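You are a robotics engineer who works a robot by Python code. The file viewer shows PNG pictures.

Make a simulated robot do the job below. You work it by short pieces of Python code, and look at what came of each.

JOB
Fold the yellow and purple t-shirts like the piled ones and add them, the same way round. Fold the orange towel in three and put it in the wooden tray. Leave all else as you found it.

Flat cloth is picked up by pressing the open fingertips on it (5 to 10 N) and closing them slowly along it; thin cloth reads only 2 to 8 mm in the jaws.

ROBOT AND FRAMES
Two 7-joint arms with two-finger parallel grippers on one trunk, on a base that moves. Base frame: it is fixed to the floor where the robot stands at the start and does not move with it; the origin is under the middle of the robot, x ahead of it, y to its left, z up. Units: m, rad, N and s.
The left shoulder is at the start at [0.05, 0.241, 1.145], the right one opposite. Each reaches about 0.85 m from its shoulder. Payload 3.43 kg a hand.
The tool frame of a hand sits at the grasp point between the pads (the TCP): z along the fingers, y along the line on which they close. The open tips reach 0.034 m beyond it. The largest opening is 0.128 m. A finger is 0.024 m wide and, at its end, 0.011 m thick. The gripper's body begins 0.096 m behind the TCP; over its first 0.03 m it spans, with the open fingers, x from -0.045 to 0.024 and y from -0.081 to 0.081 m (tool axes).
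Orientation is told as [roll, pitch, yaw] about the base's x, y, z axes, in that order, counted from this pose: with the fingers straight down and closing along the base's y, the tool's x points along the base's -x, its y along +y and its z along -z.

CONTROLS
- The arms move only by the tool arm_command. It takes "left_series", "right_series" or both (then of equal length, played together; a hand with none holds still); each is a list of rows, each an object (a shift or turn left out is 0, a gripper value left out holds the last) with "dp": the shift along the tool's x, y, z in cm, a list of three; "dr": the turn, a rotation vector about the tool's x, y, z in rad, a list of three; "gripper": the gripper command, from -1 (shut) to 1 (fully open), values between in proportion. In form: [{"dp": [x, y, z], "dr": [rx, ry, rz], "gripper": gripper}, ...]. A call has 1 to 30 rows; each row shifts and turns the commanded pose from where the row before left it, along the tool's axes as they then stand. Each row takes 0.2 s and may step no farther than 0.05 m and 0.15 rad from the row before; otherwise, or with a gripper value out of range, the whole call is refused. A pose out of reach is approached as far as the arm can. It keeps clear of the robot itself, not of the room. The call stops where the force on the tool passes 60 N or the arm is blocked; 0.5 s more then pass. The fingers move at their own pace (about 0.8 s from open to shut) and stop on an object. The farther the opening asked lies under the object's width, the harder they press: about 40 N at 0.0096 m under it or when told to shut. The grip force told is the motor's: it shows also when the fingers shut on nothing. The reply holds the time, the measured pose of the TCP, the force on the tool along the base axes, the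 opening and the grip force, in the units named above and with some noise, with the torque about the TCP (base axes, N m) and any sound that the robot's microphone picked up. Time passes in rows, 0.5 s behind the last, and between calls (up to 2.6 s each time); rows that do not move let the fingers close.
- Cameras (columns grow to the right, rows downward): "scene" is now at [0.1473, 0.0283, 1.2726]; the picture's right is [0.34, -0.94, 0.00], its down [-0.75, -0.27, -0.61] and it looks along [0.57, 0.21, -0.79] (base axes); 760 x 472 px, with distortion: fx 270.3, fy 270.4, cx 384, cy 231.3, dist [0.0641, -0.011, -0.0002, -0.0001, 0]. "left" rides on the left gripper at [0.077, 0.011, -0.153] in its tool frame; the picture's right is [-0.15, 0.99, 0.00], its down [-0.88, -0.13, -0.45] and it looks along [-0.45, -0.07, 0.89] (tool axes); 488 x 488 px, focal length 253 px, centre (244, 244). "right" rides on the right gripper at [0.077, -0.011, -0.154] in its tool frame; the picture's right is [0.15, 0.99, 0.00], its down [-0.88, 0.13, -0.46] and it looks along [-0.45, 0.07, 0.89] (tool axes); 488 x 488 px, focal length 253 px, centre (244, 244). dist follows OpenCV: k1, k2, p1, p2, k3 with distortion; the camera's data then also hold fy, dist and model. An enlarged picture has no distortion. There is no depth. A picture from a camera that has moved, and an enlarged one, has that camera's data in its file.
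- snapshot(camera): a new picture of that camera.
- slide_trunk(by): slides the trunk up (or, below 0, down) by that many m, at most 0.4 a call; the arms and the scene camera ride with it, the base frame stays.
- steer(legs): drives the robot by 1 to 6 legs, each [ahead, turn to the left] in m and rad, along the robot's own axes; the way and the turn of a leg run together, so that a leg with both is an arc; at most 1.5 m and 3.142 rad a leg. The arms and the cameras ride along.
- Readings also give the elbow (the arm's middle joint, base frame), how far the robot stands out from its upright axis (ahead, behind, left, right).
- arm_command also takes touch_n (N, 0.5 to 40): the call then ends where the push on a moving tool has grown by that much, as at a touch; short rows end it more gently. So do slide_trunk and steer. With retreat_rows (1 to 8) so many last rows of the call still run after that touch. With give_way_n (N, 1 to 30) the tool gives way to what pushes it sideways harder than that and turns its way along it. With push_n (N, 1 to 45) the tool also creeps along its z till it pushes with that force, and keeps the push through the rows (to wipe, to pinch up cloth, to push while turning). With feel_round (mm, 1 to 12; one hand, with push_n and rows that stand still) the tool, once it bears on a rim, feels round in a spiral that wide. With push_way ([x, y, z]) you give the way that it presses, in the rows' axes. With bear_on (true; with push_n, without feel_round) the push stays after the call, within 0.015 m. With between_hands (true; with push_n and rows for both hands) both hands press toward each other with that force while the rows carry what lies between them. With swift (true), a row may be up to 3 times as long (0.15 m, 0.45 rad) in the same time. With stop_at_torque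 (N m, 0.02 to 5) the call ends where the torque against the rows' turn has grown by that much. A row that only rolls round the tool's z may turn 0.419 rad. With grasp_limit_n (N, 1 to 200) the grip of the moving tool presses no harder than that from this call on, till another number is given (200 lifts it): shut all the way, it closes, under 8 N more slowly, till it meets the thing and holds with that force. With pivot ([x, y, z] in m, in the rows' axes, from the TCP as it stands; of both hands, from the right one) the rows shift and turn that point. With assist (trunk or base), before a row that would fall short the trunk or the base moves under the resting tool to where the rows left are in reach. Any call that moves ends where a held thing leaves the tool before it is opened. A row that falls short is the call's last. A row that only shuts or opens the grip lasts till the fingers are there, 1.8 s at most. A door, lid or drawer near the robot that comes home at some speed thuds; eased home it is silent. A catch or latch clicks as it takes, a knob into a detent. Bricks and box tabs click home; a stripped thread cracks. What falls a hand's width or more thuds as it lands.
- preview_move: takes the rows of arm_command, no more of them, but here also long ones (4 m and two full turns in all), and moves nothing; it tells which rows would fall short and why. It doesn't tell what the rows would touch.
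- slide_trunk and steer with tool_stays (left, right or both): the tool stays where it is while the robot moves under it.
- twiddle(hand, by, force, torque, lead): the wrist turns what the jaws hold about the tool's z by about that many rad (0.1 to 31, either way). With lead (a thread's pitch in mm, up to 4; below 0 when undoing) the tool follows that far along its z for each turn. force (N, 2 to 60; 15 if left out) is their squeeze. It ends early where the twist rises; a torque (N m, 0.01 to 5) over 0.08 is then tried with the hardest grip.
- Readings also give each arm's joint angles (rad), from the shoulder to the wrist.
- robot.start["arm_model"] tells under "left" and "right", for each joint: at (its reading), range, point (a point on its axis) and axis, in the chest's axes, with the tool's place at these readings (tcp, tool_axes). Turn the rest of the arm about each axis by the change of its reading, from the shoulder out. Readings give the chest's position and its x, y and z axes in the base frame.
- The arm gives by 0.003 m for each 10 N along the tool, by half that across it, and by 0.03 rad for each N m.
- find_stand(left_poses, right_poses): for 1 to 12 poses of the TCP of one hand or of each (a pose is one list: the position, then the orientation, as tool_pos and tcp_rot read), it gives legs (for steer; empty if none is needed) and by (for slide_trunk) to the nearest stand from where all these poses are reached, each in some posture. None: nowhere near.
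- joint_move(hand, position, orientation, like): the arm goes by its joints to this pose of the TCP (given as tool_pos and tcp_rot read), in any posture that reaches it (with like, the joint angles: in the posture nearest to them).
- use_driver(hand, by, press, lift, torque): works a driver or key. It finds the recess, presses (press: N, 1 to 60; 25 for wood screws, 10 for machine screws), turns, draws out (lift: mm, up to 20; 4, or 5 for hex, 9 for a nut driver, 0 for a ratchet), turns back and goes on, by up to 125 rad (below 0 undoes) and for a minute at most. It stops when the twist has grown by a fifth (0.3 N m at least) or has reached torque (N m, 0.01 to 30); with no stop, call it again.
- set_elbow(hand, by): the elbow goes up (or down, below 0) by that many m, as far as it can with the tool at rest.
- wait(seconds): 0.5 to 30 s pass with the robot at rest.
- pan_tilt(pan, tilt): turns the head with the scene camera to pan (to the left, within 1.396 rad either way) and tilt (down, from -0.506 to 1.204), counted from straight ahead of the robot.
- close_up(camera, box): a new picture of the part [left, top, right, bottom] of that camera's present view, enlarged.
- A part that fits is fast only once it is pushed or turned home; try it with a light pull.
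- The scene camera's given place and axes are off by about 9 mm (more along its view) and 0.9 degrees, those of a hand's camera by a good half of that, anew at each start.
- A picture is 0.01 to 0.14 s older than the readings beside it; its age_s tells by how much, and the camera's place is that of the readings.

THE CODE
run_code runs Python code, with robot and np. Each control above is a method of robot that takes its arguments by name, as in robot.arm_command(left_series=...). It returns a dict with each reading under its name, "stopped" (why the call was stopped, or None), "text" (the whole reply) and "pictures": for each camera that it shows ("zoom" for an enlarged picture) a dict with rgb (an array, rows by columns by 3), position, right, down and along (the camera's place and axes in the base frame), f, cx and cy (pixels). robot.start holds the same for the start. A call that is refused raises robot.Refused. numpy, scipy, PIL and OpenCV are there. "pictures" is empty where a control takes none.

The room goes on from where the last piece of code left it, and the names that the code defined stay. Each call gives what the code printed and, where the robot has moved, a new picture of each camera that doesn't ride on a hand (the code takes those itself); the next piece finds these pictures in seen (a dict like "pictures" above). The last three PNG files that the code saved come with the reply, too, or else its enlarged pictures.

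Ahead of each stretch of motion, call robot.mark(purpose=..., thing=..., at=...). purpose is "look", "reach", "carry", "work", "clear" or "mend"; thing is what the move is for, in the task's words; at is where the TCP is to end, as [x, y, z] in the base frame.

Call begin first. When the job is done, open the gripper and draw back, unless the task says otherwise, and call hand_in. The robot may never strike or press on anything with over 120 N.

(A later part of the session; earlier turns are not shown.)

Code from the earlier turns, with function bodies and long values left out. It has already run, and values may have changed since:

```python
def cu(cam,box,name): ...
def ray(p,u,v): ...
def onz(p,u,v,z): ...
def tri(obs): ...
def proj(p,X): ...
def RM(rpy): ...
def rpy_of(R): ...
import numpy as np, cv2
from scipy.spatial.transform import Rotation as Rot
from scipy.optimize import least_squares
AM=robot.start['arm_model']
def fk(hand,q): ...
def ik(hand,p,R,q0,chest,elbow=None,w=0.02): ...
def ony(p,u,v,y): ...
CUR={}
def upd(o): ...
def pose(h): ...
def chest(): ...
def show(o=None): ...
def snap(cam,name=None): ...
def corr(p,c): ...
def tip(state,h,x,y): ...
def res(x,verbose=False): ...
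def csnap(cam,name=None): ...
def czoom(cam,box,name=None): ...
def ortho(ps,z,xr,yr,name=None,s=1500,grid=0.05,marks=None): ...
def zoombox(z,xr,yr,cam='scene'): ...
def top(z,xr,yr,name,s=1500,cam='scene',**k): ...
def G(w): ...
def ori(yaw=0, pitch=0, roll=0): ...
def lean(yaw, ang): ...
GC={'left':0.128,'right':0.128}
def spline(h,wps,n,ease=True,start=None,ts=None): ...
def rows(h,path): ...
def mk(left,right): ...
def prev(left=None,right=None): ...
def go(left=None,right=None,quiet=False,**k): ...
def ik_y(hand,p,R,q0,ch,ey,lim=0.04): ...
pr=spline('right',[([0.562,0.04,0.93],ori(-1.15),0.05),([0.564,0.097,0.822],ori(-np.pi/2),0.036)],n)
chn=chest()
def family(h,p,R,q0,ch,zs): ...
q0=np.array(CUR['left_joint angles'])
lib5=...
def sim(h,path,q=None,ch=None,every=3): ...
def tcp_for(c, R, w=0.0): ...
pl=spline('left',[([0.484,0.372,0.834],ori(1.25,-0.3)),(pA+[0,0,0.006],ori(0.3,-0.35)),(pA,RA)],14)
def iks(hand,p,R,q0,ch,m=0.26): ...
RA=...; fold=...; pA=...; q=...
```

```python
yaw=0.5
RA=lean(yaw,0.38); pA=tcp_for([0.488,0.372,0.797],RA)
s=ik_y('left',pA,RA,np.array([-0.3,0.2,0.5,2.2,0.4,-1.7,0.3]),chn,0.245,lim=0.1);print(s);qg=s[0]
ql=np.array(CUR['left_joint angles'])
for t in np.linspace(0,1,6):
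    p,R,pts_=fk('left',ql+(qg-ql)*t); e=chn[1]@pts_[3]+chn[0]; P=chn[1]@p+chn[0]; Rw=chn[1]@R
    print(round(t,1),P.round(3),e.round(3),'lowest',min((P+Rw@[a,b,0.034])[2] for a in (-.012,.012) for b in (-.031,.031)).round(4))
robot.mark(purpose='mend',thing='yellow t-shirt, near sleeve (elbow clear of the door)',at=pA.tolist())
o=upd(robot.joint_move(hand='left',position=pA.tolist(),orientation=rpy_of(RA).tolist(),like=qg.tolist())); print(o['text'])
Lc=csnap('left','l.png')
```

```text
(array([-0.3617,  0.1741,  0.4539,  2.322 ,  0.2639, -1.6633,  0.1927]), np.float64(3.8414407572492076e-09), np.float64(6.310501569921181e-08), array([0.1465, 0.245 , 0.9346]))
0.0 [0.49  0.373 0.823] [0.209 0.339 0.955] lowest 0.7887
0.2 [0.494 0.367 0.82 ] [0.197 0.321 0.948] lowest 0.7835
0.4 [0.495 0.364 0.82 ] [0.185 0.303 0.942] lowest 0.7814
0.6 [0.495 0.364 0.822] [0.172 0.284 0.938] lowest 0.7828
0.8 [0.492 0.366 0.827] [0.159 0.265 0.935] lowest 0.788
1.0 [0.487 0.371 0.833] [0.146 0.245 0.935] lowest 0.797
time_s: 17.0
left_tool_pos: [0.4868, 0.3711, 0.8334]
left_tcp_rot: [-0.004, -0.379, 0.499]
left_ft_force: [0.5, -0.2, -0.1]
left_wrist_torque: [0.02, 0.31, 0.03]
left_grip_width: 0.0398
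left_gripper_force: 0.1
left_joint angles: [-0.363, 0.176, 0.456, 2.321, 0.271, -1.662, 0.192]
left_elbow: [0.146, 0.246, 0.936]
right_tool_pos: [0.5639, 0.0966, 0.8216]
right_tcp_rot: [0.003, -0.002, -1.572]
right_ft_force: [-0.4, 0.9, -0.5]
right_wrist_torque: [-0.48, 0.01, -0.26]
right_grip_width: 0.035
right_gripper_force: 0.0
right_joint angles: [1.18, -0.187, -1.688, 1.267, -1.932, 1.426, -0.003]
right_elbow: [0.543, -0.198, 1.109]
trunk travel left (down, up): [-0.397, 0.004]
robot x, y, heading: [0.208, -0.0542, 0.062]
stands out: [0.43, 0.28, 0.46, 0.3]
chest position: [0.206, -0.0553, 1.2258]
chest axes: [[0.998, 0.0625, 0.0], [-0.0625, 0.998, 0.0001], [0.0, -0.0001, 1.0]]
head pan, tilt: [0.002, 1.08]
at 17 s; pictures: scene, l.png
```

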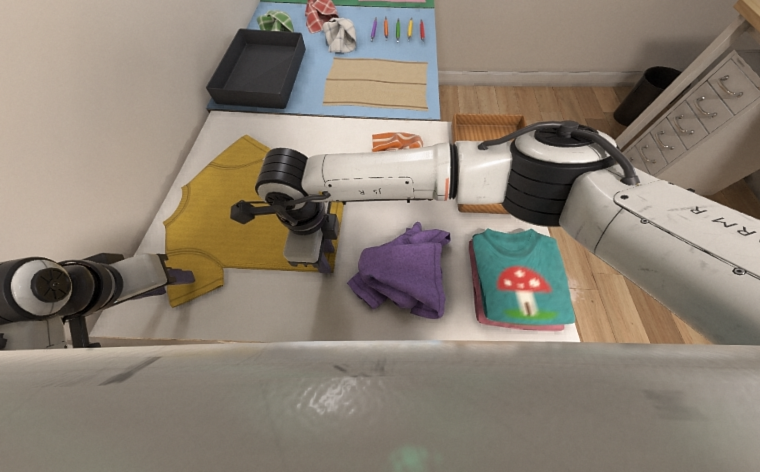

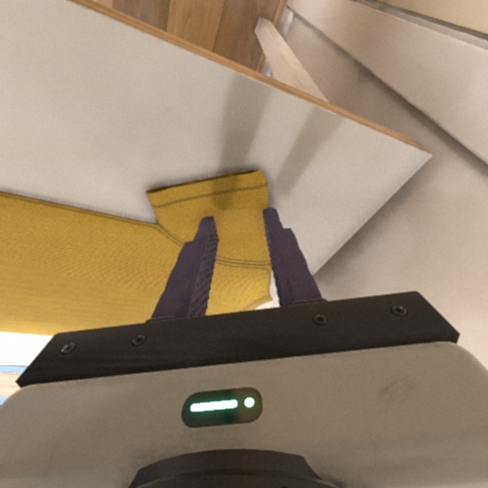

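```python
def closing(h,w0,n=6,keep=0.0,pre=0):
    # keep=+1: the finger on the tool's +y side stays still, -1: the other one, 0: both move
    ws=list(np.linspace(w0,0.013,n)[1:])+[0.0]
    out=[{'gripper':G(w0)} for _ in range(pre)]; last=w0
    for w in ws:
        we=max(w,0.006)
        out.append({'dp':[0,float(keep*(last-we)/2*100),0],'gripper':G(w)}); last=we
    out.append({'gripper':-1.0})
    return out
def rep(o):
    extra=[l for l in o['text'].split('\n') if l.split(':')[0] not in robot.start and 'joints allow' not in l]
    if extra: print(extra)
    show(o)
print(pose('right')[1][:,1])
robot.mark(purpose='reach',thing='yellow t-shirt, near hem corner',at=[0.578,0.097,0.812])
o=upd(robot.arm_command(right_series=closing('right',0.036,5,keep=+1,pre=6),push_n=7.5)); GC['right']=0; rep(o)
Rc=czoom('right',[150,130,330,310],'r.png')
```

```text
[ 1.     -0.0012  0.003 ]
t 19.9 stopped: None
left [0.4866, 0.371, 0.8333] [-0.005, -0.379, 0.503] F [0.4, -0.2, -0.2] w 0.0398 gf 0.0 elb [0.146, 0.246, 0.935] q [-0.363, 0.176, 0.456, 2.32, 0.271, -1.662, 0.195]
right [0.5785, 0.0982, 0.8167] [0.005, 0.0, -1.567] F [-1.4, -0.3, 6.0] w 0.0035 gf 40.0 elb [0.542, -0.195, 1.109] q [1.178, -0.199, -1.686, 1.199, -1.925, 1.405, -0.061]
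base [0.208, -0.0542, 0.062] chest [0.2056, -0.0554, 1.2257] out [0.45, 0.28, 0.46, 0.3]
at 20 s; pictures: scene, r.png
```

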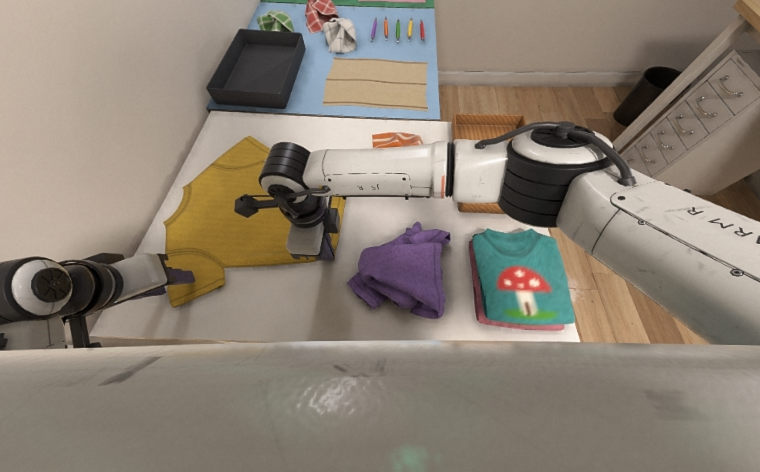

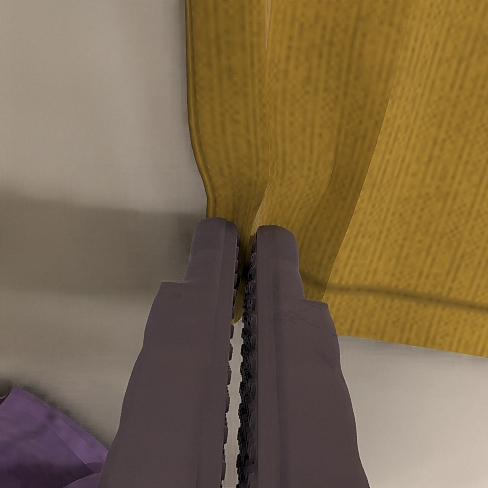

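```python
p,R=pose('left')
down=R.T@np.array([0,0,-1.])
first=[{'dp':(R.T@np.array([0,0,-0.004])*100+np.array([0,-0.2,0])).tolist(),'gripper':G(0.04)} for _ in range(2)]
robot.mark(purpose='reach',thing='yellow t-shirt, near sleeve',at=[0.49,0.365,0.819])
o=upd(robot.arm_command(left_series=first+closing('left',0.04,5,keep=-0.5,pre=4),push_n=7.5,push_way=down.tolist())); GC['left']=0; rep(o)
Lc=czoom('left',[130,110,350,330],'l.png')
```

```text
t 22.5 stopped: None
left [0.4928, 0.3609, 0.8181] [-0.002, -0.386, 0.503] F [1.2, 0.8, 7.8] w 0.004 gf 19.7 elb [0.145, 0.236, 0.934] q [-0.368, 0.148, 0.403, 2.29, 0.215, -1.604, 0.208]
right [0.5783, 0.0982, 0.8168] [0.005, 0.002, -1.567] F [-1.1, -0.1, 5.7] w 0.0035 gf 40.2 elb [0.542, -0.195, 1.109] q [1.178, -0.199, -1.686, 1.199, -1.927, 1.403, -0.061]
base [0.208, -0.0541, 0.062] chest [0.2053, -0.0559, 1.2258] out [0.45, 0.28, 0.45, 0.3]
at 23 s; pictures: scene, l.png
```

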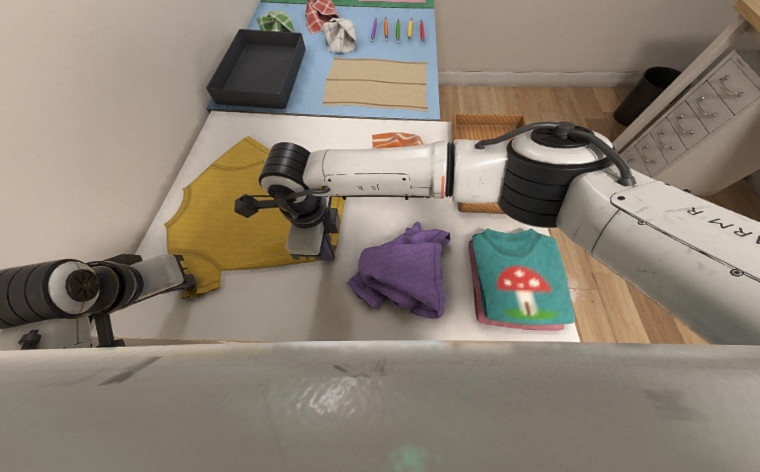

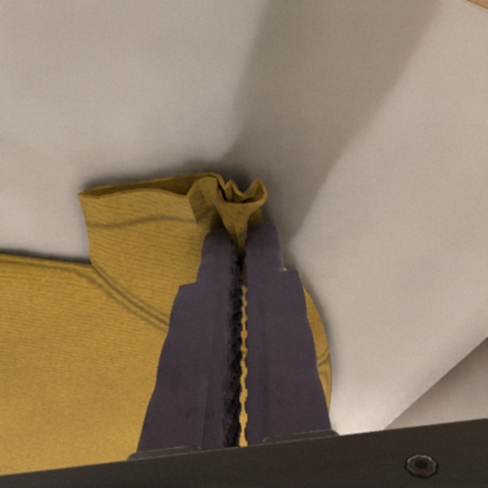

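```python
ZT=0.782
top(ZT,(0.42,0.98),(0.0,0.52),'o1.png',s=1500,grid=0.025)
ortho(csnap('right'),ZT,(0.48,0.88),(0.0,0.36),'o2.png',s=1800,grid=0.025)
ortho(csnap('left'),ZT,(0.40,0.80),(0.1,0.52),'o3.png',s=1600,grid=0.025)
```

```text
at 23 s; pictures: o1.png, o2.png, o3.png
```

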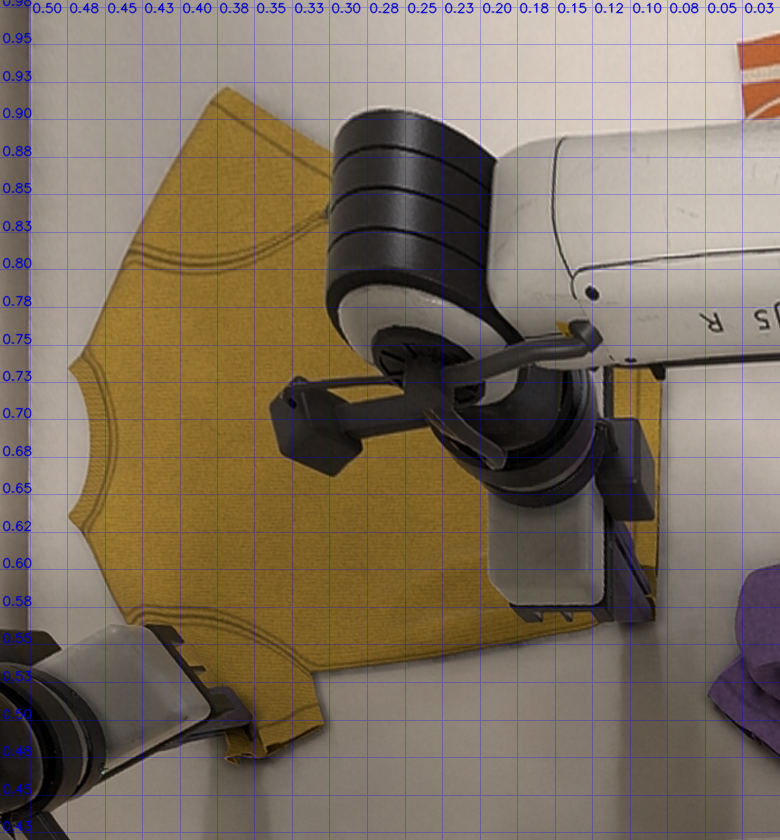

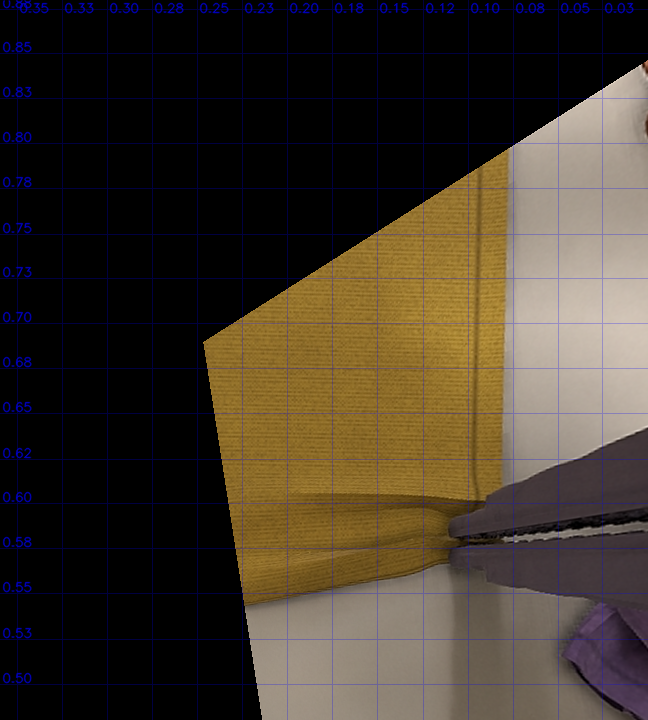

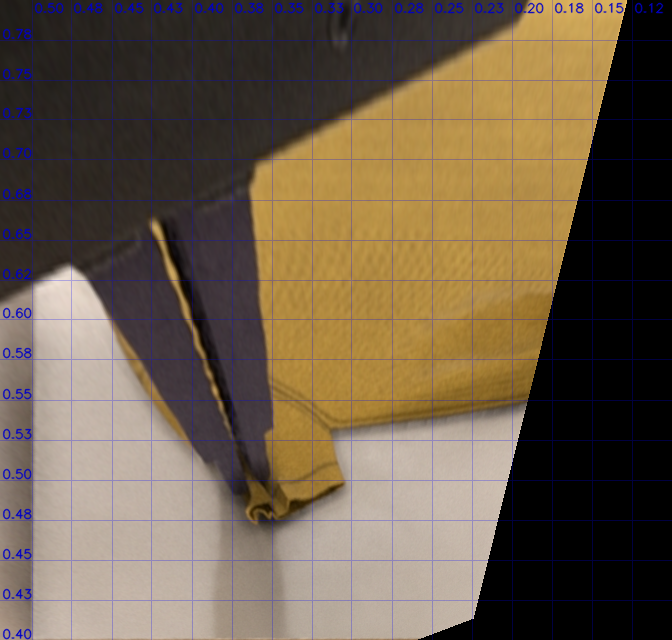

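```python
def tipw(c,R,w=None): return (tcp_for(c,R),R,w)
def tipc(c,R,w=None): return (np.array(c,float)-R[:,2]*0.034,R,w)
ts=[0.25,0.5,0.75,1.0]
fl=spline('left',[tipw([0.53,0.365,0.838],lean(0.5,0.52)),tipw([0.595,0.368,0.868],lean(0.4,0.6)),tipw([0.66,0.37,0.842],lean(0.3,0.35)),tipw([0.70,0.372,0.797],lean(0.2,0.0))],16,ts=ts)
fr=spline('right',[tipc([0.585,0.098,0.803],ori(-np.pi/2,0.0,0.05)),tipc([0.602,0.098,0.813],ori(-np.pi/2,0.1,0.12)),tipc([0.62,0.098,0.808],ori(-np.pi/2,0.22,0.2)),tipc([0.63,0.098,0.796],ori(-np.pi/2,0.35,0.25))],16,ts=ts)
sim('left',fl,every=2);sim('right',fr,every=5);prev(fl,fr)
```

```text
left 0 [0.496 0.361 0.828] [-0.36  0.15  0.4   2.31  0.21 -1.62  0.21] 0.0 0.0 elb [0.146 0.237 0.934]
left 2 [0.507 0.361 0.853] [-0.33  0.16  0.4   2.36  0.2  -1.64  0.22] 0.0 0.0 elb [0.155 0.24  0.932]
left 4 [0.528 0.362 0.877] [-0.28  0.18  0.38  2.39  0.18 -1.65  0.23] 0.0 0.0 elb [0.171 0.246 0.929]
left 6 [0.565 0.363 0.899] [-0.16  0.23  0.35  2.34  0.2  -1.68  0.21] 0.0 0.0 elb [0.205 0.263 0.926]
left 8 [0.61  0.366 0.899] [ 0.02  0.28  0.29  2.18  0.23 -1.74  0.18] 0.0 0.0 elb [0.258 0.282 0.93 ]
left 10 [0.655 0.37  0.881] [ 0.23  0.33  0.2   1.9   0.27 -1.8   0.13] 0.0 0.0 elb [0.319 0.298 0.946]
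left 12 [0.681 0.371 0.861] [ 0.41  0.36  0.11  1.61  0.3  -1.86  0.09] 0.0 0.0 elb [0.367 0.309 0.969]
left 14 [0.696 0.372 0.839] [ 0.55  0.38  0.02  1.34  0.32 -1.86  0.04] 0.0 0.0 elb [0.401 0.312 0.991]
left 15 [0.7   0.372 0.831] [ 0.6   0.38 -0.01  1.24  0.33 -1.86  0.02] 0.0 0.0 elb [0.413 0.313 1.   ]
max elbow y 0.313
right 0 [0.579 0.098 0.82 ] [ 1.18 -0.19 -1.68  1.21 -1.92  1.4  -0.06] 0.0 0.0 elb [ 0.542 -0.198  1.11 ]
right 5 [0.591 0.095 0.842] [ 1.2  -0.13 -1.61  1.25 -1.87  1.39 -0.11] 0.0 0.0 elb [ 0.55  -0.217  1.116]
right 10 [0.626 0.091 0.841] [ 1.17 -0.1  -1.49  1.02 -1.71  1.37 -0.42] 0.0 0.0 elb [ 0.549 -0.224  1.107]
right 15 [0.642 0.09  0.827] [ 1.14 -0.19 -1.42  0.7  -1.59  1.41 -0.68] 0.0 0.0 elb [ 0.539 -0.198  1.102]
max elbow y -0.198
left_series 16 max step 2.59 0.092
right_series 16 max step 0.77 0.045
every row is in reach
at 23 s; pictures: scene
```

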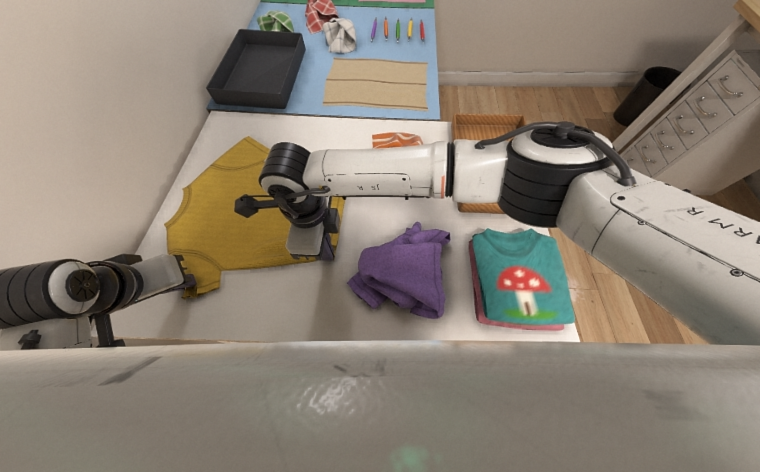

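```python
robot.mark(purpose='work',thing='yellow t-shirt, fold near side in',at=fl[-1][0].tolist())
o=go(fl[:8],fr[:8])
Lc=csnap('left','l.png');Rc=csnap('right','r.png')
```

```text
["left joints allow a turn about the tool's z of: [4.363, -0.698]", "right joints allow a turn about the tool's z of: [3.316, -2.793]"]
t 24.7 stopped: None
left [0.5868, 0.3635, 0.8988] [-0.002, -0.599, 0.398] F [0.2, -1.1, -1.3] w 0.0032 gf 40.1 elb [0.218, 0.268, 0.926] q [-0.122, 0.243, 0.323, 2.295, 0.204, -1.639, 0.195]
right [0.6062, 0.0925, 0.8437] [-0.103, 0.115, -1.578] F [-2.1, -0.4, -2.1] w 0.0035 gf 39.8 elb [0.552, -0.223, 1.114] q [1.199, -0.105, -1.571, 1.183, -1.805, 1.377, -0.218]
base [0.2079, -0.0542, 0.062] chest [0.2061, -0.0553, 1.2257] out [0.49, 0.28, 0.44, 0.3]
at 25 s; pictures: scene, l.png, r.png
```

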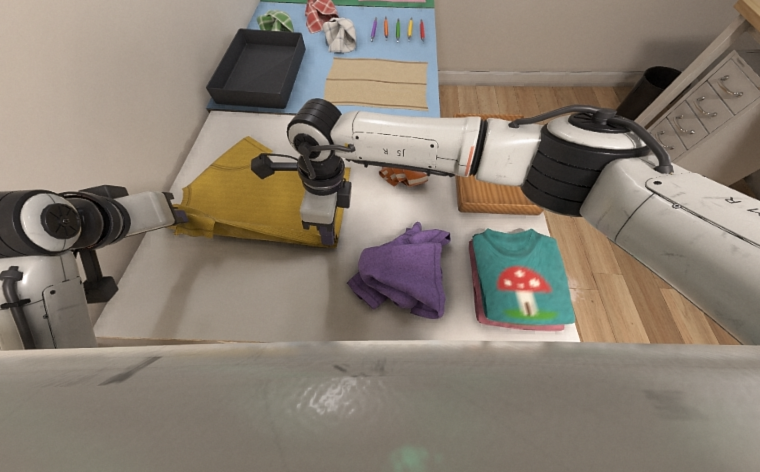

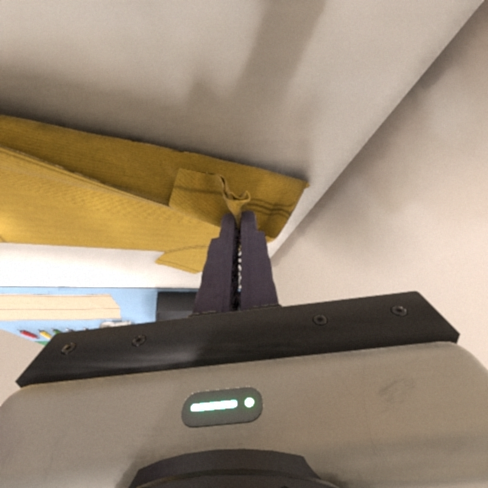

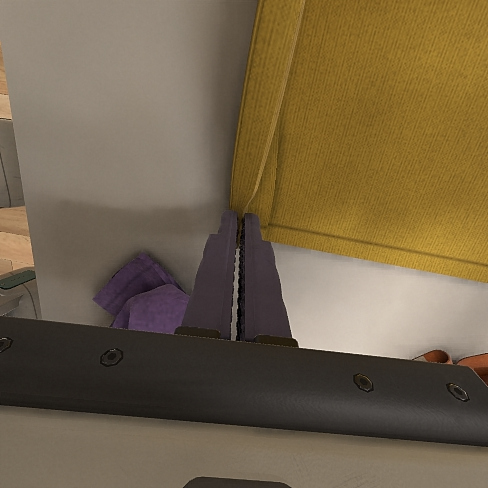

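```python
o=go(fl[8:],fr[8:])
top(ZT,(0.5,0.98),(0.0,0.52),'o1.png',s=1500,grid=0.025)
Lc=csnap('left','l.png');Rc=csnap('right')
ortho(Rc,ZT+0.003,(0.52,0.82),(0.0,0.32),'o2.png',s=2000,grid=0.02)
```

```text
["left joints allow a turn about the tool's z of: [3.316, -3.665]", "right joints allow a turn about the tool's z of: [3.665, -2.269]"]
t 26.9 stopped: None
left [0.7, 0.3724, 0.8306] [0.003, 0.005, 0.201] F [-0.2, -1.0, -0.5] w 0.0032 gf 40.3 elb [0.415, 0.308, 0.998] q [0.606, 0.356, 0.017, 1.234, 0.29, -1.868, 0.0]
right [0.6416, 0.0902, 0.8269] [-0.361, 0.246, -1.62] F [-0.5, 1.6, -0.5] w 0.0035 gf 40.0 elb [0.54, -0.199, 1.103] q [1.14, -0.187, -1.426, 0.705, -1.576, 1.403, -0.681]
base [0.2079, -0.0542, 0.062] chest [0.2059, -0.0552, 1.2258] out [0.58, 0.28, 0.46, 0.3]
at 27 s; pictures: scene, o1.png, l.png, o2.png
```

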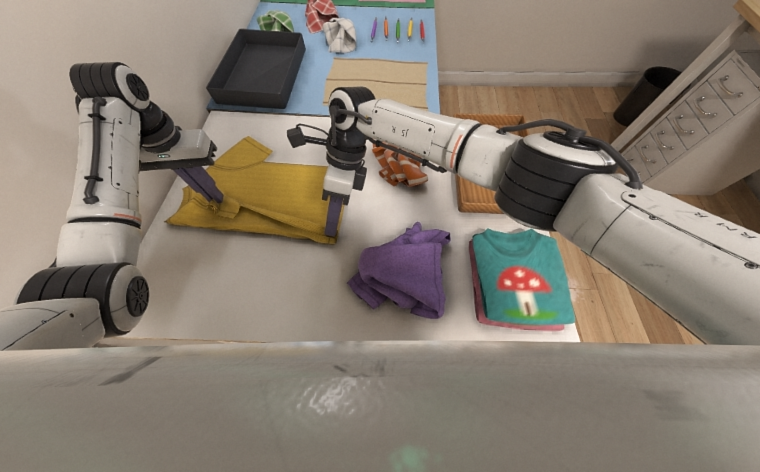

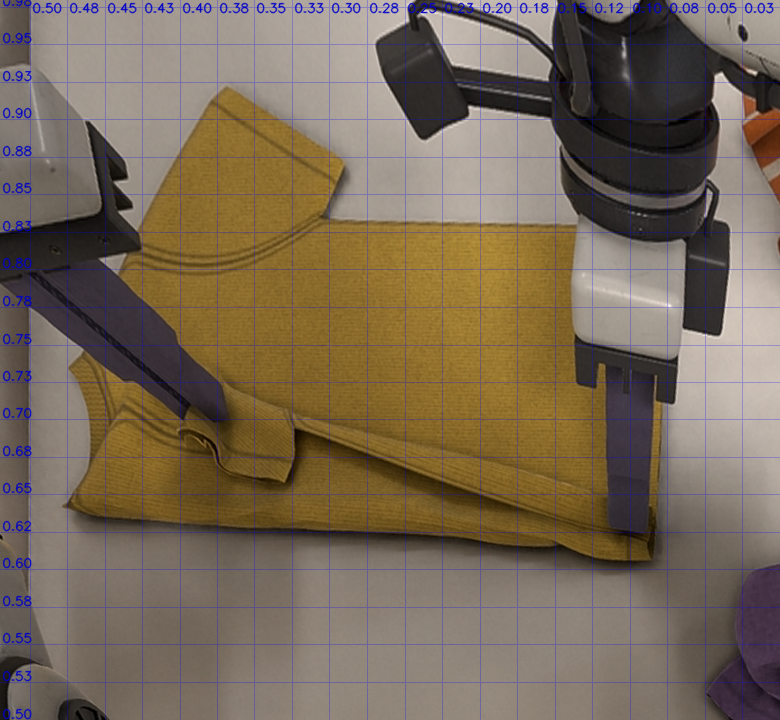

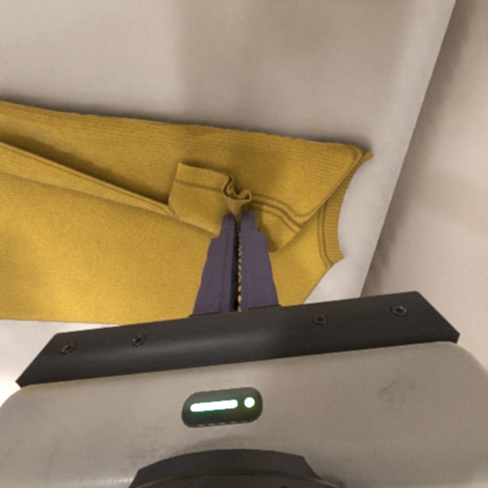

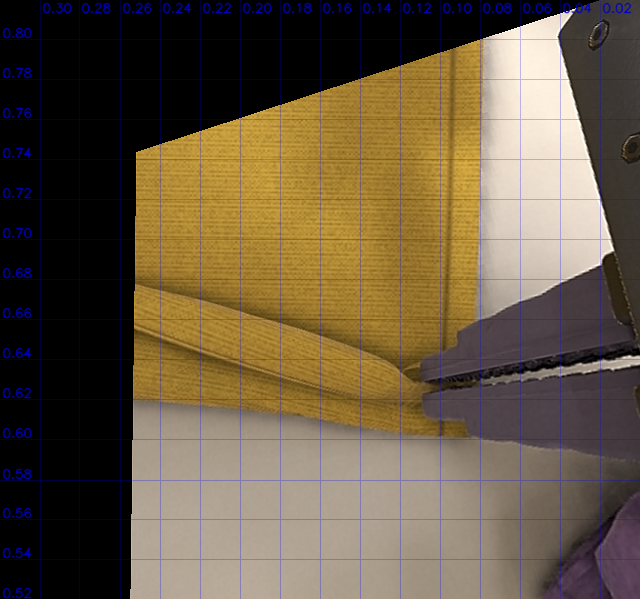

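```python
fl=spline('left',[tipw([0.655,0.372,0.835],lean(0.3,0.25)),tipw([0.612,0.372,0.85],lean(0.45,0.4)),tipw([0.622,0.372,0.825],lean(0.5,0.2)),tipw([0.642,0.372,0.80],lean(0.5,0.0))],13)
sim('left',fl,every=2)
robot.mark(purpose='mend',thing='yellow t-shirt, straighten near fold',at=fl[-1][0].tolist())
o=go(fl,None)
top(ZT,(0.5,0.98),(0.0,0.52),'o1.png',s=1500,grid=0.025)
Lc=csnap('left','l.png')
```

```text
left 0 [0.695 0.373 0.838] [ 0.56  0.37  0.03  1.33  0.3  -1.88  0.03] 0.0 0.0 elb [0.404 0.311 0.992]
left 2 [0.677 0.373 0.858] [ 0.43  0.39  0.08  1.57  0.33 -1.89  0.11] 0.0 0.0 elb [0.371 0.316 0.974]
left 4 [0.647 0.373 0.875] [ 0.26  0.4   0.15  1.84  0.33 -1.87  0.2 ] 0.0 0.0 elb [0.325 0.316 0.956]
left 6 [0.61  0.371 0.886] [ 0.08  0.37  0.22  2.08  0.27 -1.83  0.32] 0.0 0.0 elb [0.276 0.307 0.941]
left 8 [0.623 0.374 0.866] [ 0.21  0.4   0.16  1.88  0.32 -1.91  0.36] 0.0 0.0 elb [0.312 0.316 0.952]
left 10 [0.634 0.374 0.847] [ 0.32  0.42  0.1   1.68  0.37 -1.94  0.37] 0.0 0.0 elb [0.34  0.324 0.965]
left 12 [0.642 0.372 0.834] [ 0.4   0.45  0.04  1.53  0.43 -1.95  0.38] 0.0 0.0 elb [0.359 0.331 0.976]
max elbow y 0.331
["left joints allow a turn about the tool's z of: [3.84, -3.491]"]
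t 29.9 stopped: None
left [0.6411, 0.3716, 0.8336] [0.002, -0.004, 0.499] F [0.9, 0.5, 0.1] w 0.0032 gf 39.9 elb [0.368, 0.298, 0.965] q [0.407, 0.323, 0.164, 1.538, 0.244, -1.99, 0.255]
right [0.6416, 0.0901, 0.8269] [-0.361, 0.244, -1.62] F [-0.7, 0.7, -0.7] w 0.0035 gf 39.7 elb [0.54, -0.199, 1.103] q [1.14, -0.187, -1.426, 0.705, -1.576, 1.403, -0.679]
base [0.208, -0.0541, 0.062] chest [0.206, -0.0552, 1.2258] out [0.58, 0.28, 0.47, 0.3]
at 30 s; pictures: scene, o1.png, l.png
```

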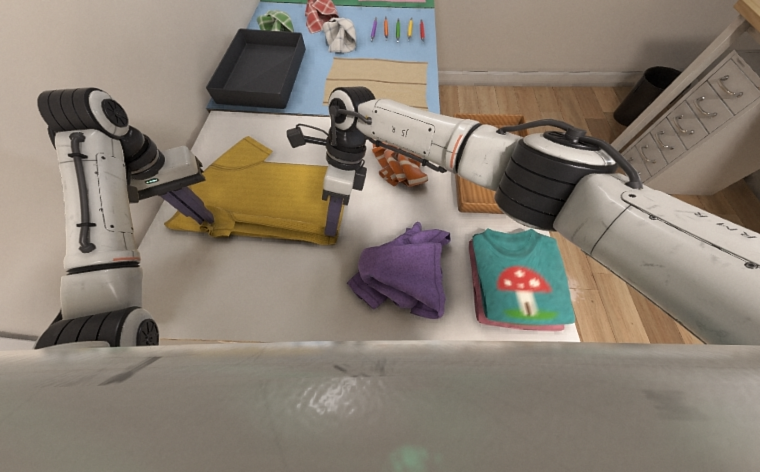

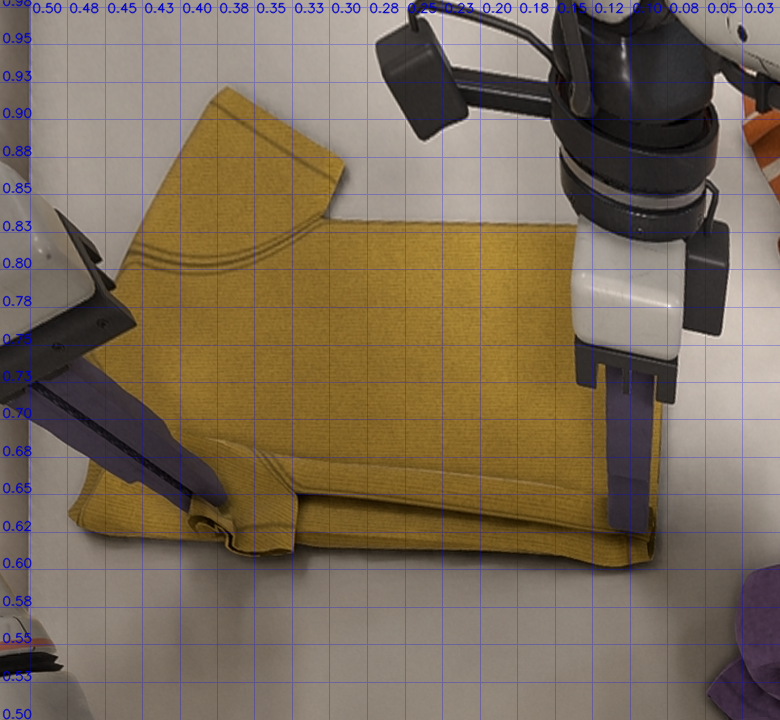

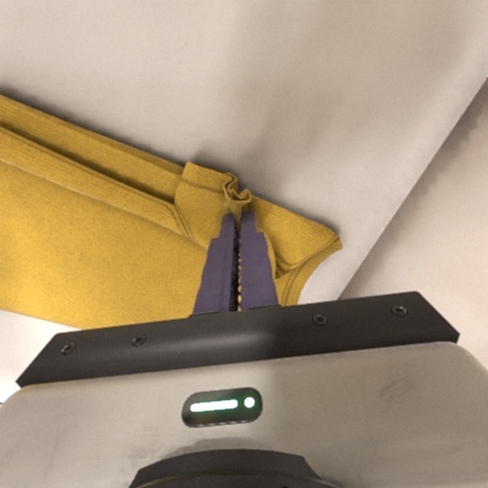

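```python
pl_,Rl=pose('left');pr_,Rr=pose('right')
ts=[0.3,0.65,1.0]
a=spline('left',[(pl_+[-0.012,0,0.0],Rl,0.0),(pl_+[-0.010,0,0.002],Rl,0.045),(pl_+[0.0,0,0.055],lean(0.35,0.25),0.045)],11,ts=ts,ease=False)
b=spline('right',[(pr_+[0.0,0,0.0],Rr,0.0),(pr_+[0.014,0,0.0],Rr,0.036),(pr_+[0.02,0,0.055],ori(-1.35,0.05,0.25),0.036)],11,ts=ts,ease=False)
prev(a,b)
robot.mark(purpose='clear',thing='yellow t-shirt, near side',at=a[-1][0].tolist())
o=go(a,b)
top(ZT,(0.5,0.98),(0.0,0.52),'o1.png',s=1500,grid=0.025)
Lc=csnap('left','l.png');Rc=csnap('right','r.png')
```

```text
left_series 11 max step 2.02 0.075
right_series 11 max step 2.1 0.103
every row is in reach
["left joints allow a turn about the tool's z of: [3.84, -2.967]", "right joints allow a turn about the tool's z of: [3.665, -2.443]"]
t 37.6 stopped: None
left [0.6421, 0.3722, 0.8881] [0.002, -0.244, 0.353] F [0.0, 0.1, -0.3] w 0.046 gf 0.1 elb [0.339, 0.307, 0.956] q [0.304, 0.356, 0.19, 1.85, 0.288, -1.96, 0.173]
right [0.6613, 0.0897, 0.8815] [0.01, 0.255, -1.347] F [-1.2, 0.4, -0.8] w 0.0345 gf 0.2 elb [0.564, -0.249, 1.132] q [1.257, -0.019, -1.503, 1.185, -1.765, 1.295, -0.548]
base [0.208, -0.0541, 0.062] chest [0.2063, -0.0551, 1.2257] out [0.54, 0.28, 0.46, 0.29]
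at 38 s; pictures: scene, o1.png, l.png, r.png
```

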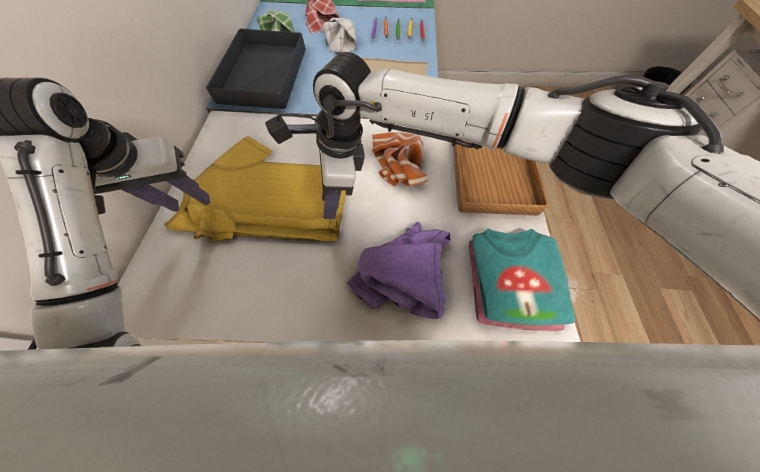

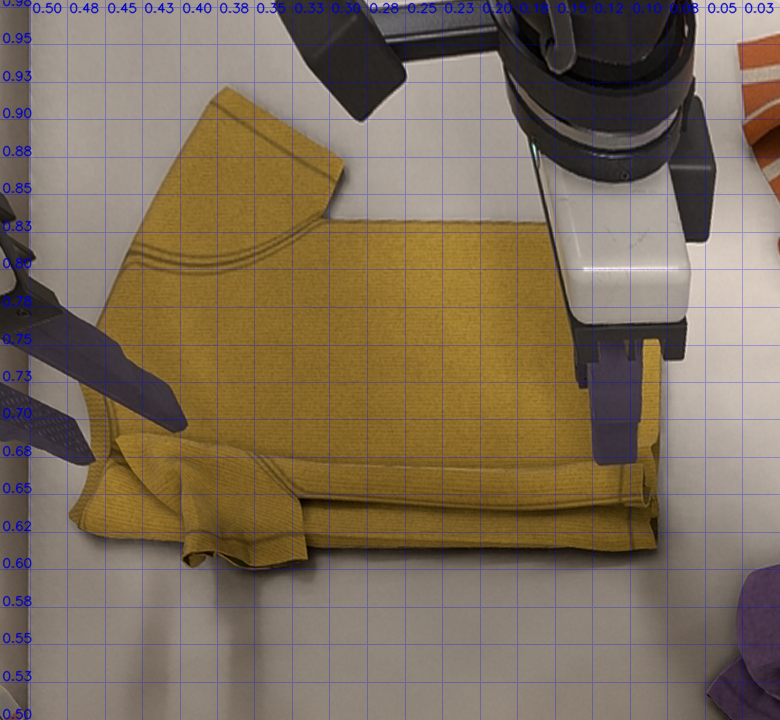

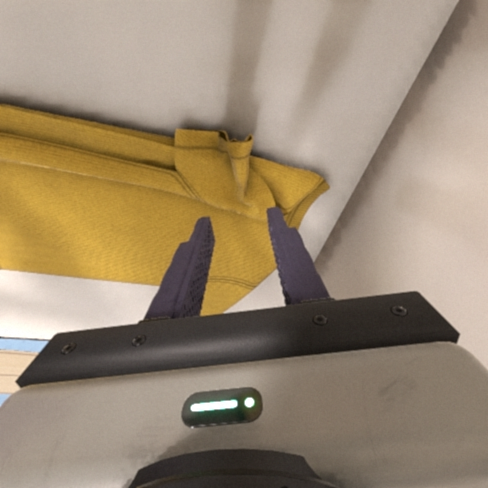

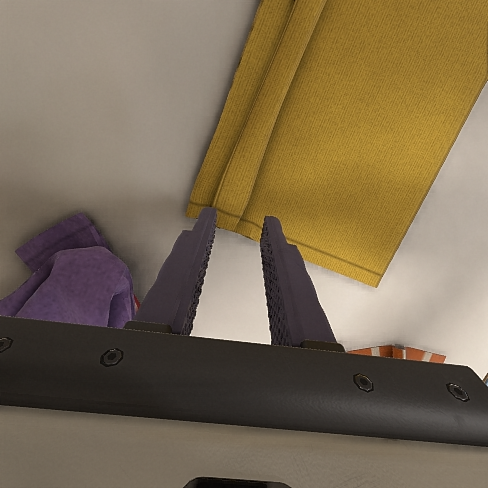

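```python
A1=czoom('scene',[155,190,255,252],'z1.png')
A2=czoom('left',[160,100,340,280],'z2.png')
A3=czoom('right',[170,100,330,260],'z3.png')
```

```text
at 38 s; pictures: z1.png, z2.png, z3.png
```

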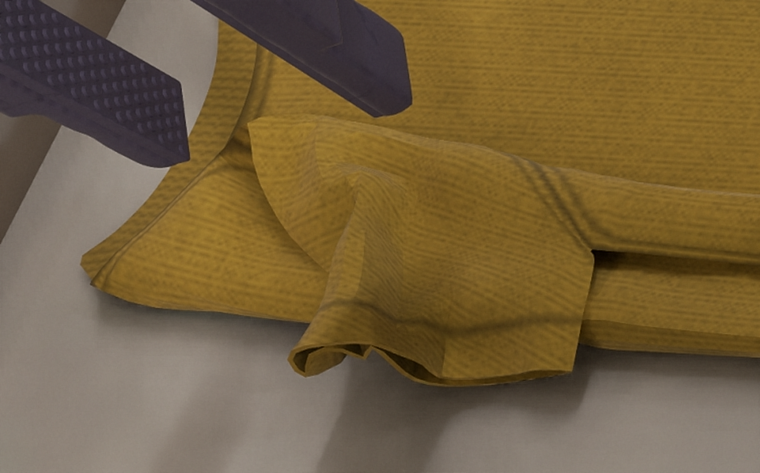

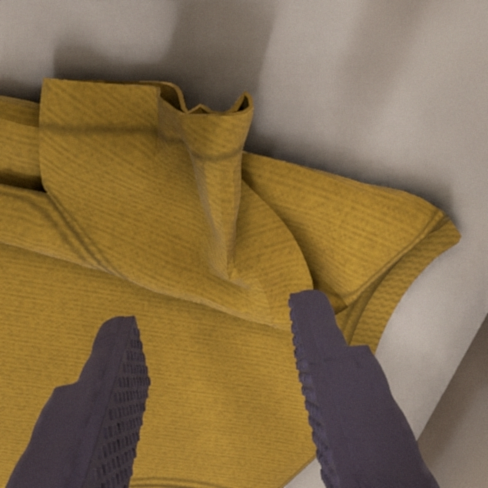

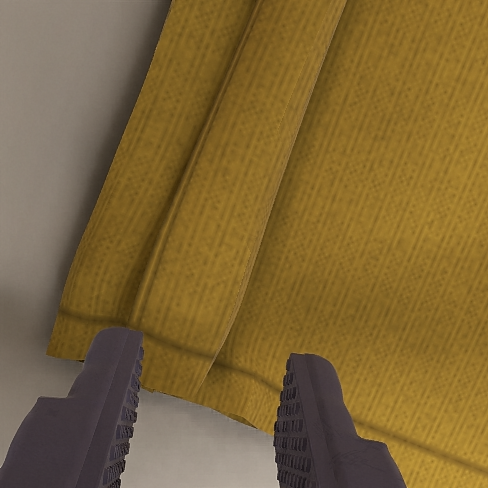

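```python
print('cuff low corner',tri([(A1,573,373),(A2,44,80)]))
print('armpit',tri([(A1,594,252),(A2,44,191)]))
print('cuff top',tri([(A1,298,372),(A2,248,94)]))
print('Z corner',tri([(A1,248,123),(A2,322,335)]))
print('collar',tri([(A1,81,264),(A2,461,238)]))
print('ridge',tri([(A1,356,176),(A2,231,276)]))
A4=czoom('scene',[280,195,360,250],'z1.png')
```

```text
cuff low corner (array([0.605 , 0.3109, 0.7868]), [np.float64(0.0009363695301760187), np.float64(0.0009363695301759414)])
armpit (array([0.6412, 0.3131, 0.7933]), [np.float64(0.0004179133942398929), np.float64(0.0004179133942398393)])
cuff top (array([0.5909, 0.3745, 0.8072]), [np.float64(0.00023033209663961507), np.float64(0.00023033209663969497)])
Z corner (array([0.6762, 0.4257, 0.8025]), [np.float64(0.001833493147343384), np.float64(0.0018334931473435276)])
collar (array([0.6373, 0.4773, 0.7777]), [np.float64(0.0006481626377679018), np.float64(0.0006481626377680042)])
ridge (array([0.6563, 0.3835, 0.805 ]), [np.float64(0.00026593955291041063), np.float64(0.00026593955291042976)])
at 38 s; pictures: z1.png
```

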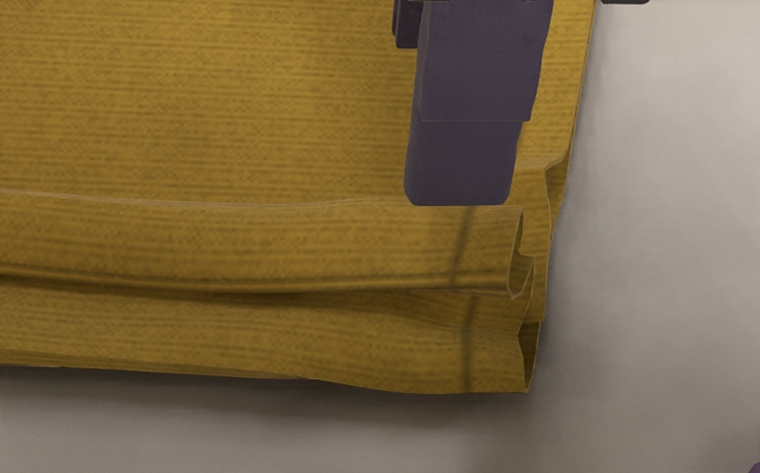

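```python
RB=ori(np.pi/2,-0.8,0)
al=spline('left',[tipc([0.60,0.372,0.85],ori(1.0,-0.55,0),0.04),tipc([0.588,0.371,0.815],ori(1.5,-0.78,0),0.04),tipc([0.598,0.37,0.807],RB,0.04),tipc([0.626,0.37,0.807],RB,0.04)],17,ts=[0.42,0.75,0.85,1])
q=sim('left',al,every=2)
fl=spline('left',[tipc([0.635,0.372,0.835],ori(np.pi/2,-0.65,0)),tipc([0.68,0.374,0.852],ori(np.pi/2,-0.4,0.05)),tipc([0.725,0.375,0.83],ori(np.pi/2,-0.1,0.15)),tipc([0.748,0.375,0.795],ori(np.pi/2,0.12,0.25))],14,start=tipc([0.612,0.37,0.793],RB)[:2])
sim('left',fl,q=q,every=2)
ar=spline('right',[tipc([0.622,0.145,0.825],lean(0,0.1),0.075)],17)
sim('right',ar,every=8)
prev(al,ar)
```

```text
left 0 [0.636 0.372 0.888] [ 0.27  0.35  0.22  1.89  0.31 -1.95  0.22] 0.0 0.0 elb [0.33  0.306 0.952]
left 2 [0.619 0.372 0.887] [ 0.18  0.33  0.31  1.98  0.36 -1.91  0.33] 0.0 0.0 elb [0.304 0.298 0.942]
left 4 [0.6   0.372 0.884] [ 0.07  0.26  0.43  2.08  0.4  -1.84  0.44] 0.0 0.0 elb [0.275 0.278 0.93 ]
left 6 [0.585 0.372 0.88 ] [-0.01  0.14  0.56  2.16  0.42 -1.74  0.53] 0.0 0.0 elb [0.25  0.243 0.92 ]
left 8 [0.573 0.372 0.868] [-0.07  0.01  0.68  2.19  0.46 -1.63  0.6 ] 0.0 0.0 elb [0.234 0.202 0.915]
left 10 [0.565 0.371 0.847] [-0.11 -0.13  0.78  2.17  0.52 -1.49  0.63] 0.0 0.0 elb [0.223 0.161 0.917]
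left 12 [0.569 0.37  0.833] [-0.1  -0.2   0.83  2.12  0.55 -1.39  0.67] 0.0 0.0 elb [0.226 0.139 0.919]
left 14 [0.585 0.37  0.831] [-0.07 -0.2   0.81  2.09  0.52 -1.38  0.69] 0.0 0.0 elb [0.238 0.14  0.919]
left 16 [0.602 0.37  0.831] [-0.03 -0.19  0.79  2.05  0.49 -1.37  0.71] 0.0 0.0 elb [0.25  0.144 0.918]
max elbow y 0.306
left 0 [0.593 0.371 0.83 ] [-0.03 -0.18  0.79  2.07  0.47 -1.41  0.73] 0.0 0.0 elb [0.248 0.146 0.918]
left 2 [0.612 0.372 0.86 ] [ 0.09 -0.11  0.71  2.09  0.32 -1.6   0.86] 0.0 0.0 elb [0.285 0.17  0.919]
left 4 [0.644 0.372 0.878] [ 0.25 -0.03  0.58  1.99  0.12 -1.76  0.97] 0.0 0.0 elb [0.335 0.197 0.929]
left 6 [0.679 0.372 0.882] [ 0.42  0.03  0.44  1.78 -0.05 -1.85  1.05] 0.0 0.0 elb [0.382 0.217 0.95 ]
left 8 [0.709 0.371 0.871] [ 0.57  0.06  0.34  1.52 -0.18 -1.86  1.11] 0.0 0.0 elb [0.421 0.225 0.975]
left 10 [0.732 0.369 0.855] [ 0.7   0.07  0.26  1.22 -0.29 -1.83  1.17] 0.0 0.0 elb [0.454 0.229 1.003]
left 12 [0.747 0.367 0.835] [ 0.83  0.08  0.21  0.93 -0.36 -1.76  1.24] 0.0 0.0 elb [0.479 0.232 1.03 ]
left 13 [0.752 0.367 0.828] [ 0.88  0.08  0.2   0.8  -0.38 -1.72  1.28] 0.0 0.0 elb [0.489 0.233 1.044]
max elbow y 0.233
right 0 [0.66  0.092 0.881] [ 1.26 -0.03 -1.51  1.17 -1.76  1.3  -0.59] 0.0 0.0 elb [ 0.564 -0.244  1.132]
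right 8 [0.638 0.119 0.869] [ 1.3  -0.23 -1.61  1.02 -1.77  1.36 -1.19] 0.0 0.0 elb [ 0.552 -0.186  1.145]
right 16 [0.619 0.145 0.859] [ 1.32 -0.38 -1.73  0.95 -1.83  1.37 -1.69] 0.0 0.0 elb [ 0.534 -0.143  1.153]
max elbow y -0.143
left_series 17 max step 1.15 0.126
right_series 17 max step 0.54 0.102
right hand would fall short: row 13, 14, 15, 16 (row 13: the arm would meet the robot's body; short by 0.005 m and 0.087 rad; no clear posture reaches the last pose from here; it does with the tool turned by [0.192, 0.192, 0.017] rad about the base axes; with assist the robot looks for a place from which the rows are in reach)
at 38 s; pictures: scene
```

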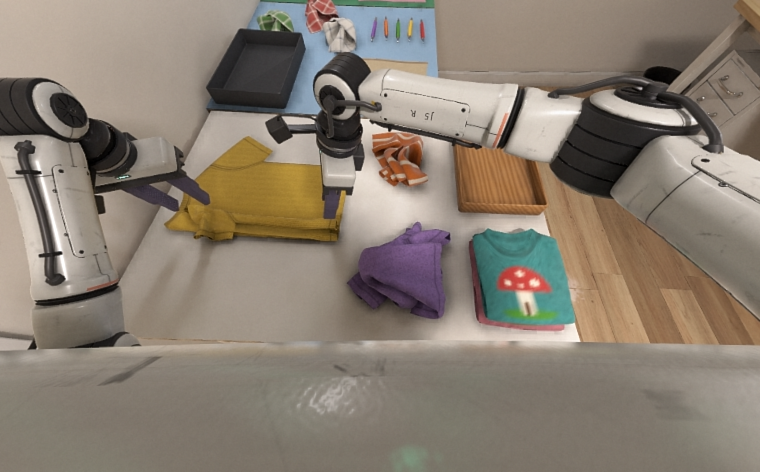

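```python
def jpath(h,qg,n=11,w=0.04):
    q0=np.array(CUR[h+'_joint angles']);c=chest()
    for t in np.linspace(0,1,n):
        p,R,pts_=fk(h,q0+(qg-q0)*t); e=c[1]@pts_[3]+c[0]; P=c[1]@p+c[0]; Rw=c[1]@R
        T=[P+Rw@[a,b,0.034] for a in (-.012,.012) for b in (-w/2-.011,w/2+.011)]
        print(round(t,1),'tcp',P.round(3),'elb',e.round(3),'lowest',min(T,key=lambda v:v[2]).round(3))
pg=tipc([0.585,0.371,0.825],RB)[0]
s=ik_y('left',pg,RB,np.array([-0.11,0.1,0.6,2.17,0.52,-1.49,0.9]),chest(),0.26,lim=0.1);print(s);qg=s[0]
jpath('left',qg)
```

```text
(array([-0.4568,  0.2238,  0.536 ,  2.1796,  0.7125, -1.0971,  1.1806]), np.float64(3.497417943854834e-08), np.float64(3.06097880335709e-07), array([0.1194, 0.26  , 0.9489]))
0.0 tcp [0.642 0.372 0.888] elb [0.339 0.307 0.956] lowest [0.65  0.342 0.852]
0.1 tcp [0.639 0.367 0.874] elb [0.319 0.302 0.947] lowest [0.625 0.391 0.835]
0.2 tcp [0.635 0.362 0.861] elb [0.298 0.298 0.94 ] lowest [0.621 0.383 0.821]
0.3 tcp [0.629 0.359 0.852] elb [0.276 0.293 0.935] lowest [0.616 0.375 0.809]
0.4 tcp [0.622 0.356 0.844] elb [0.254 0.288 0.932] lowest [0.61  0.369 0.8  ]
0.5 tcp [0.614 0.355 0.839] elb [0.231 0.284 0.93 ] lowest [0.604 0.363 0.794]
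0.6 tcp [0.605 0.356 0.837] elb [0.209 0.279 0.93 ] lowest [0.597 0.359 0.79 ]
0.7 tcp [0.596 0.358 0.837] elb [0.186 0.274 0.932] lowest [0.589 0.357 0.789]
0.8 tcp [0.585 0.361 0.838] elb [0.163 0.269 0.936] lowest [0.581 0.356 0.791]
0.9 tcp [0.573 0.365 0.842] elb [0.141 0.265 0.942] lowest [0.572 0.357 0.796]
1.0 tcp [0.561 0.371 0.849] elb [0.119 0.26  0.949] lowest [0.563 0.383 0.803]
at 38 s; pictures: none, as the robot has not moved
```

```python
pg=tipc([0.585,0.371,0.86],RB)[0]
s=ik_y('left',pg,RB,qg,chest(),0.26,lim=0.1);qg=s[0]
jpath('left',qg,n=7)
robot.mark(purpose='mend',thing='yellow t-shirt, curled near sleeve',at=tipc([0.626,0.37,0.807],RB)[0].tolist())
o=upd(robot.joint_move(hand='left',position=pg.tolist(),orientation=rpy_of(RB).tolist(),like=qg.tolist())); rep(o)
al=spline('left',[tipc([0.586,0.371,0.82],RB,0.04),tipc([0.598,0.37,0.808],RB,0.04),tipc([0.626,0.37,0.807],RB,0.04)],8)
o=go(al,None)
Lc=czoom('left',[130,110,350,330],'l.png')
A1=czoom('scene',[155,190,255,252],'z1.png')
```

```text
0.0 tcp [0.642 0.372 0.888] elb [0.339 0.307 0.956] lowest [0.65  0.342 0.852]
0.2 tcp [0.635 0.364 0.872] elb [0.307 0.299 0.943] lowest [0.621 0.386 0.832]
0.3 tcp [0.625 0.36  0.862] elb [0.273 0.292 0.934] lowest [0.612 0.374 0.819]
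0.5 tcp [0.612 0.358 0.859] elb [0.238 0.284 0.93 ] lowest [0.601 0.366 0.813]
0.7 tcp [0.597 0.36  0.862] elb [0.203 0.276 0.93 ] lowest [0.59  0.36  0.815]
0.8 tcp [0.58  0.364 0.87 ] elb [0.167 0.268 0.935] lowest [0.577 0.358 0.823]
1.0 tcp [0.561 0.371 0.884] elb [0.132 0.26  0.944] lowest [0.563 0.383 0.838]
t 39.6 stopped: None
left [0.5609, 0.3714, 0.8836] [-0.799, 0.003, 1.571] F [1.3, 0.5, -0.2] w 0.046 gf 0.0 elb [0.133, 0.26, 0.943] q [-0.405, 0.216, 0.595, 2.26, 0.723, -1.239, 1.204]
right [0.6615, 0.0894, 0.8812] [0.009, 0.255, -1.349] F [-0.6, 0.3, -1.4] w 0.0345 gf 0.2 elb [0.564, -0.249, 1.131] q [1.257, -0.019, -1.503, 1.183, -1.763, 1.295, -0.55]
base [0.208, -0.0541, 0.062] chest [0.2061, -0.0552, 1.2258] out [0.54, 0.28, 0.46, 0.29]
["left joints allow a turn about the tool's z of: [6.109, -0.698]"]
t 41.7 stopped: None
left [0.6022, 0.3699, 0.8309] [-0.798, -0.003, 1.569] F [1.3, 0.3, 0.1] w 0.04 gf 0.0 elb [0.165, 0.25, 0.931] q [-0.297, 0.185, 0.48, 2.053, 0.621, -1.114, 1.14]
right [0.6615, 0.0895, 0.8814] [0.009, 0.255, -1.349] F [-0.7, 0.5, -1.5] w 0.0345 gf 0.0 elb [0.564, -0.249, 1.132] q [1.257, -0.019, -1.503, 1.183, -1.765, 1.295, -0.548]
base [0.208, -0.0542, 0.062] chest [0.2061, -0.0552, 1.2258] out [0.54, 0.28, 0.46, 0.29]
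at 42 s; pictures: scene, l.png, z1.png
```

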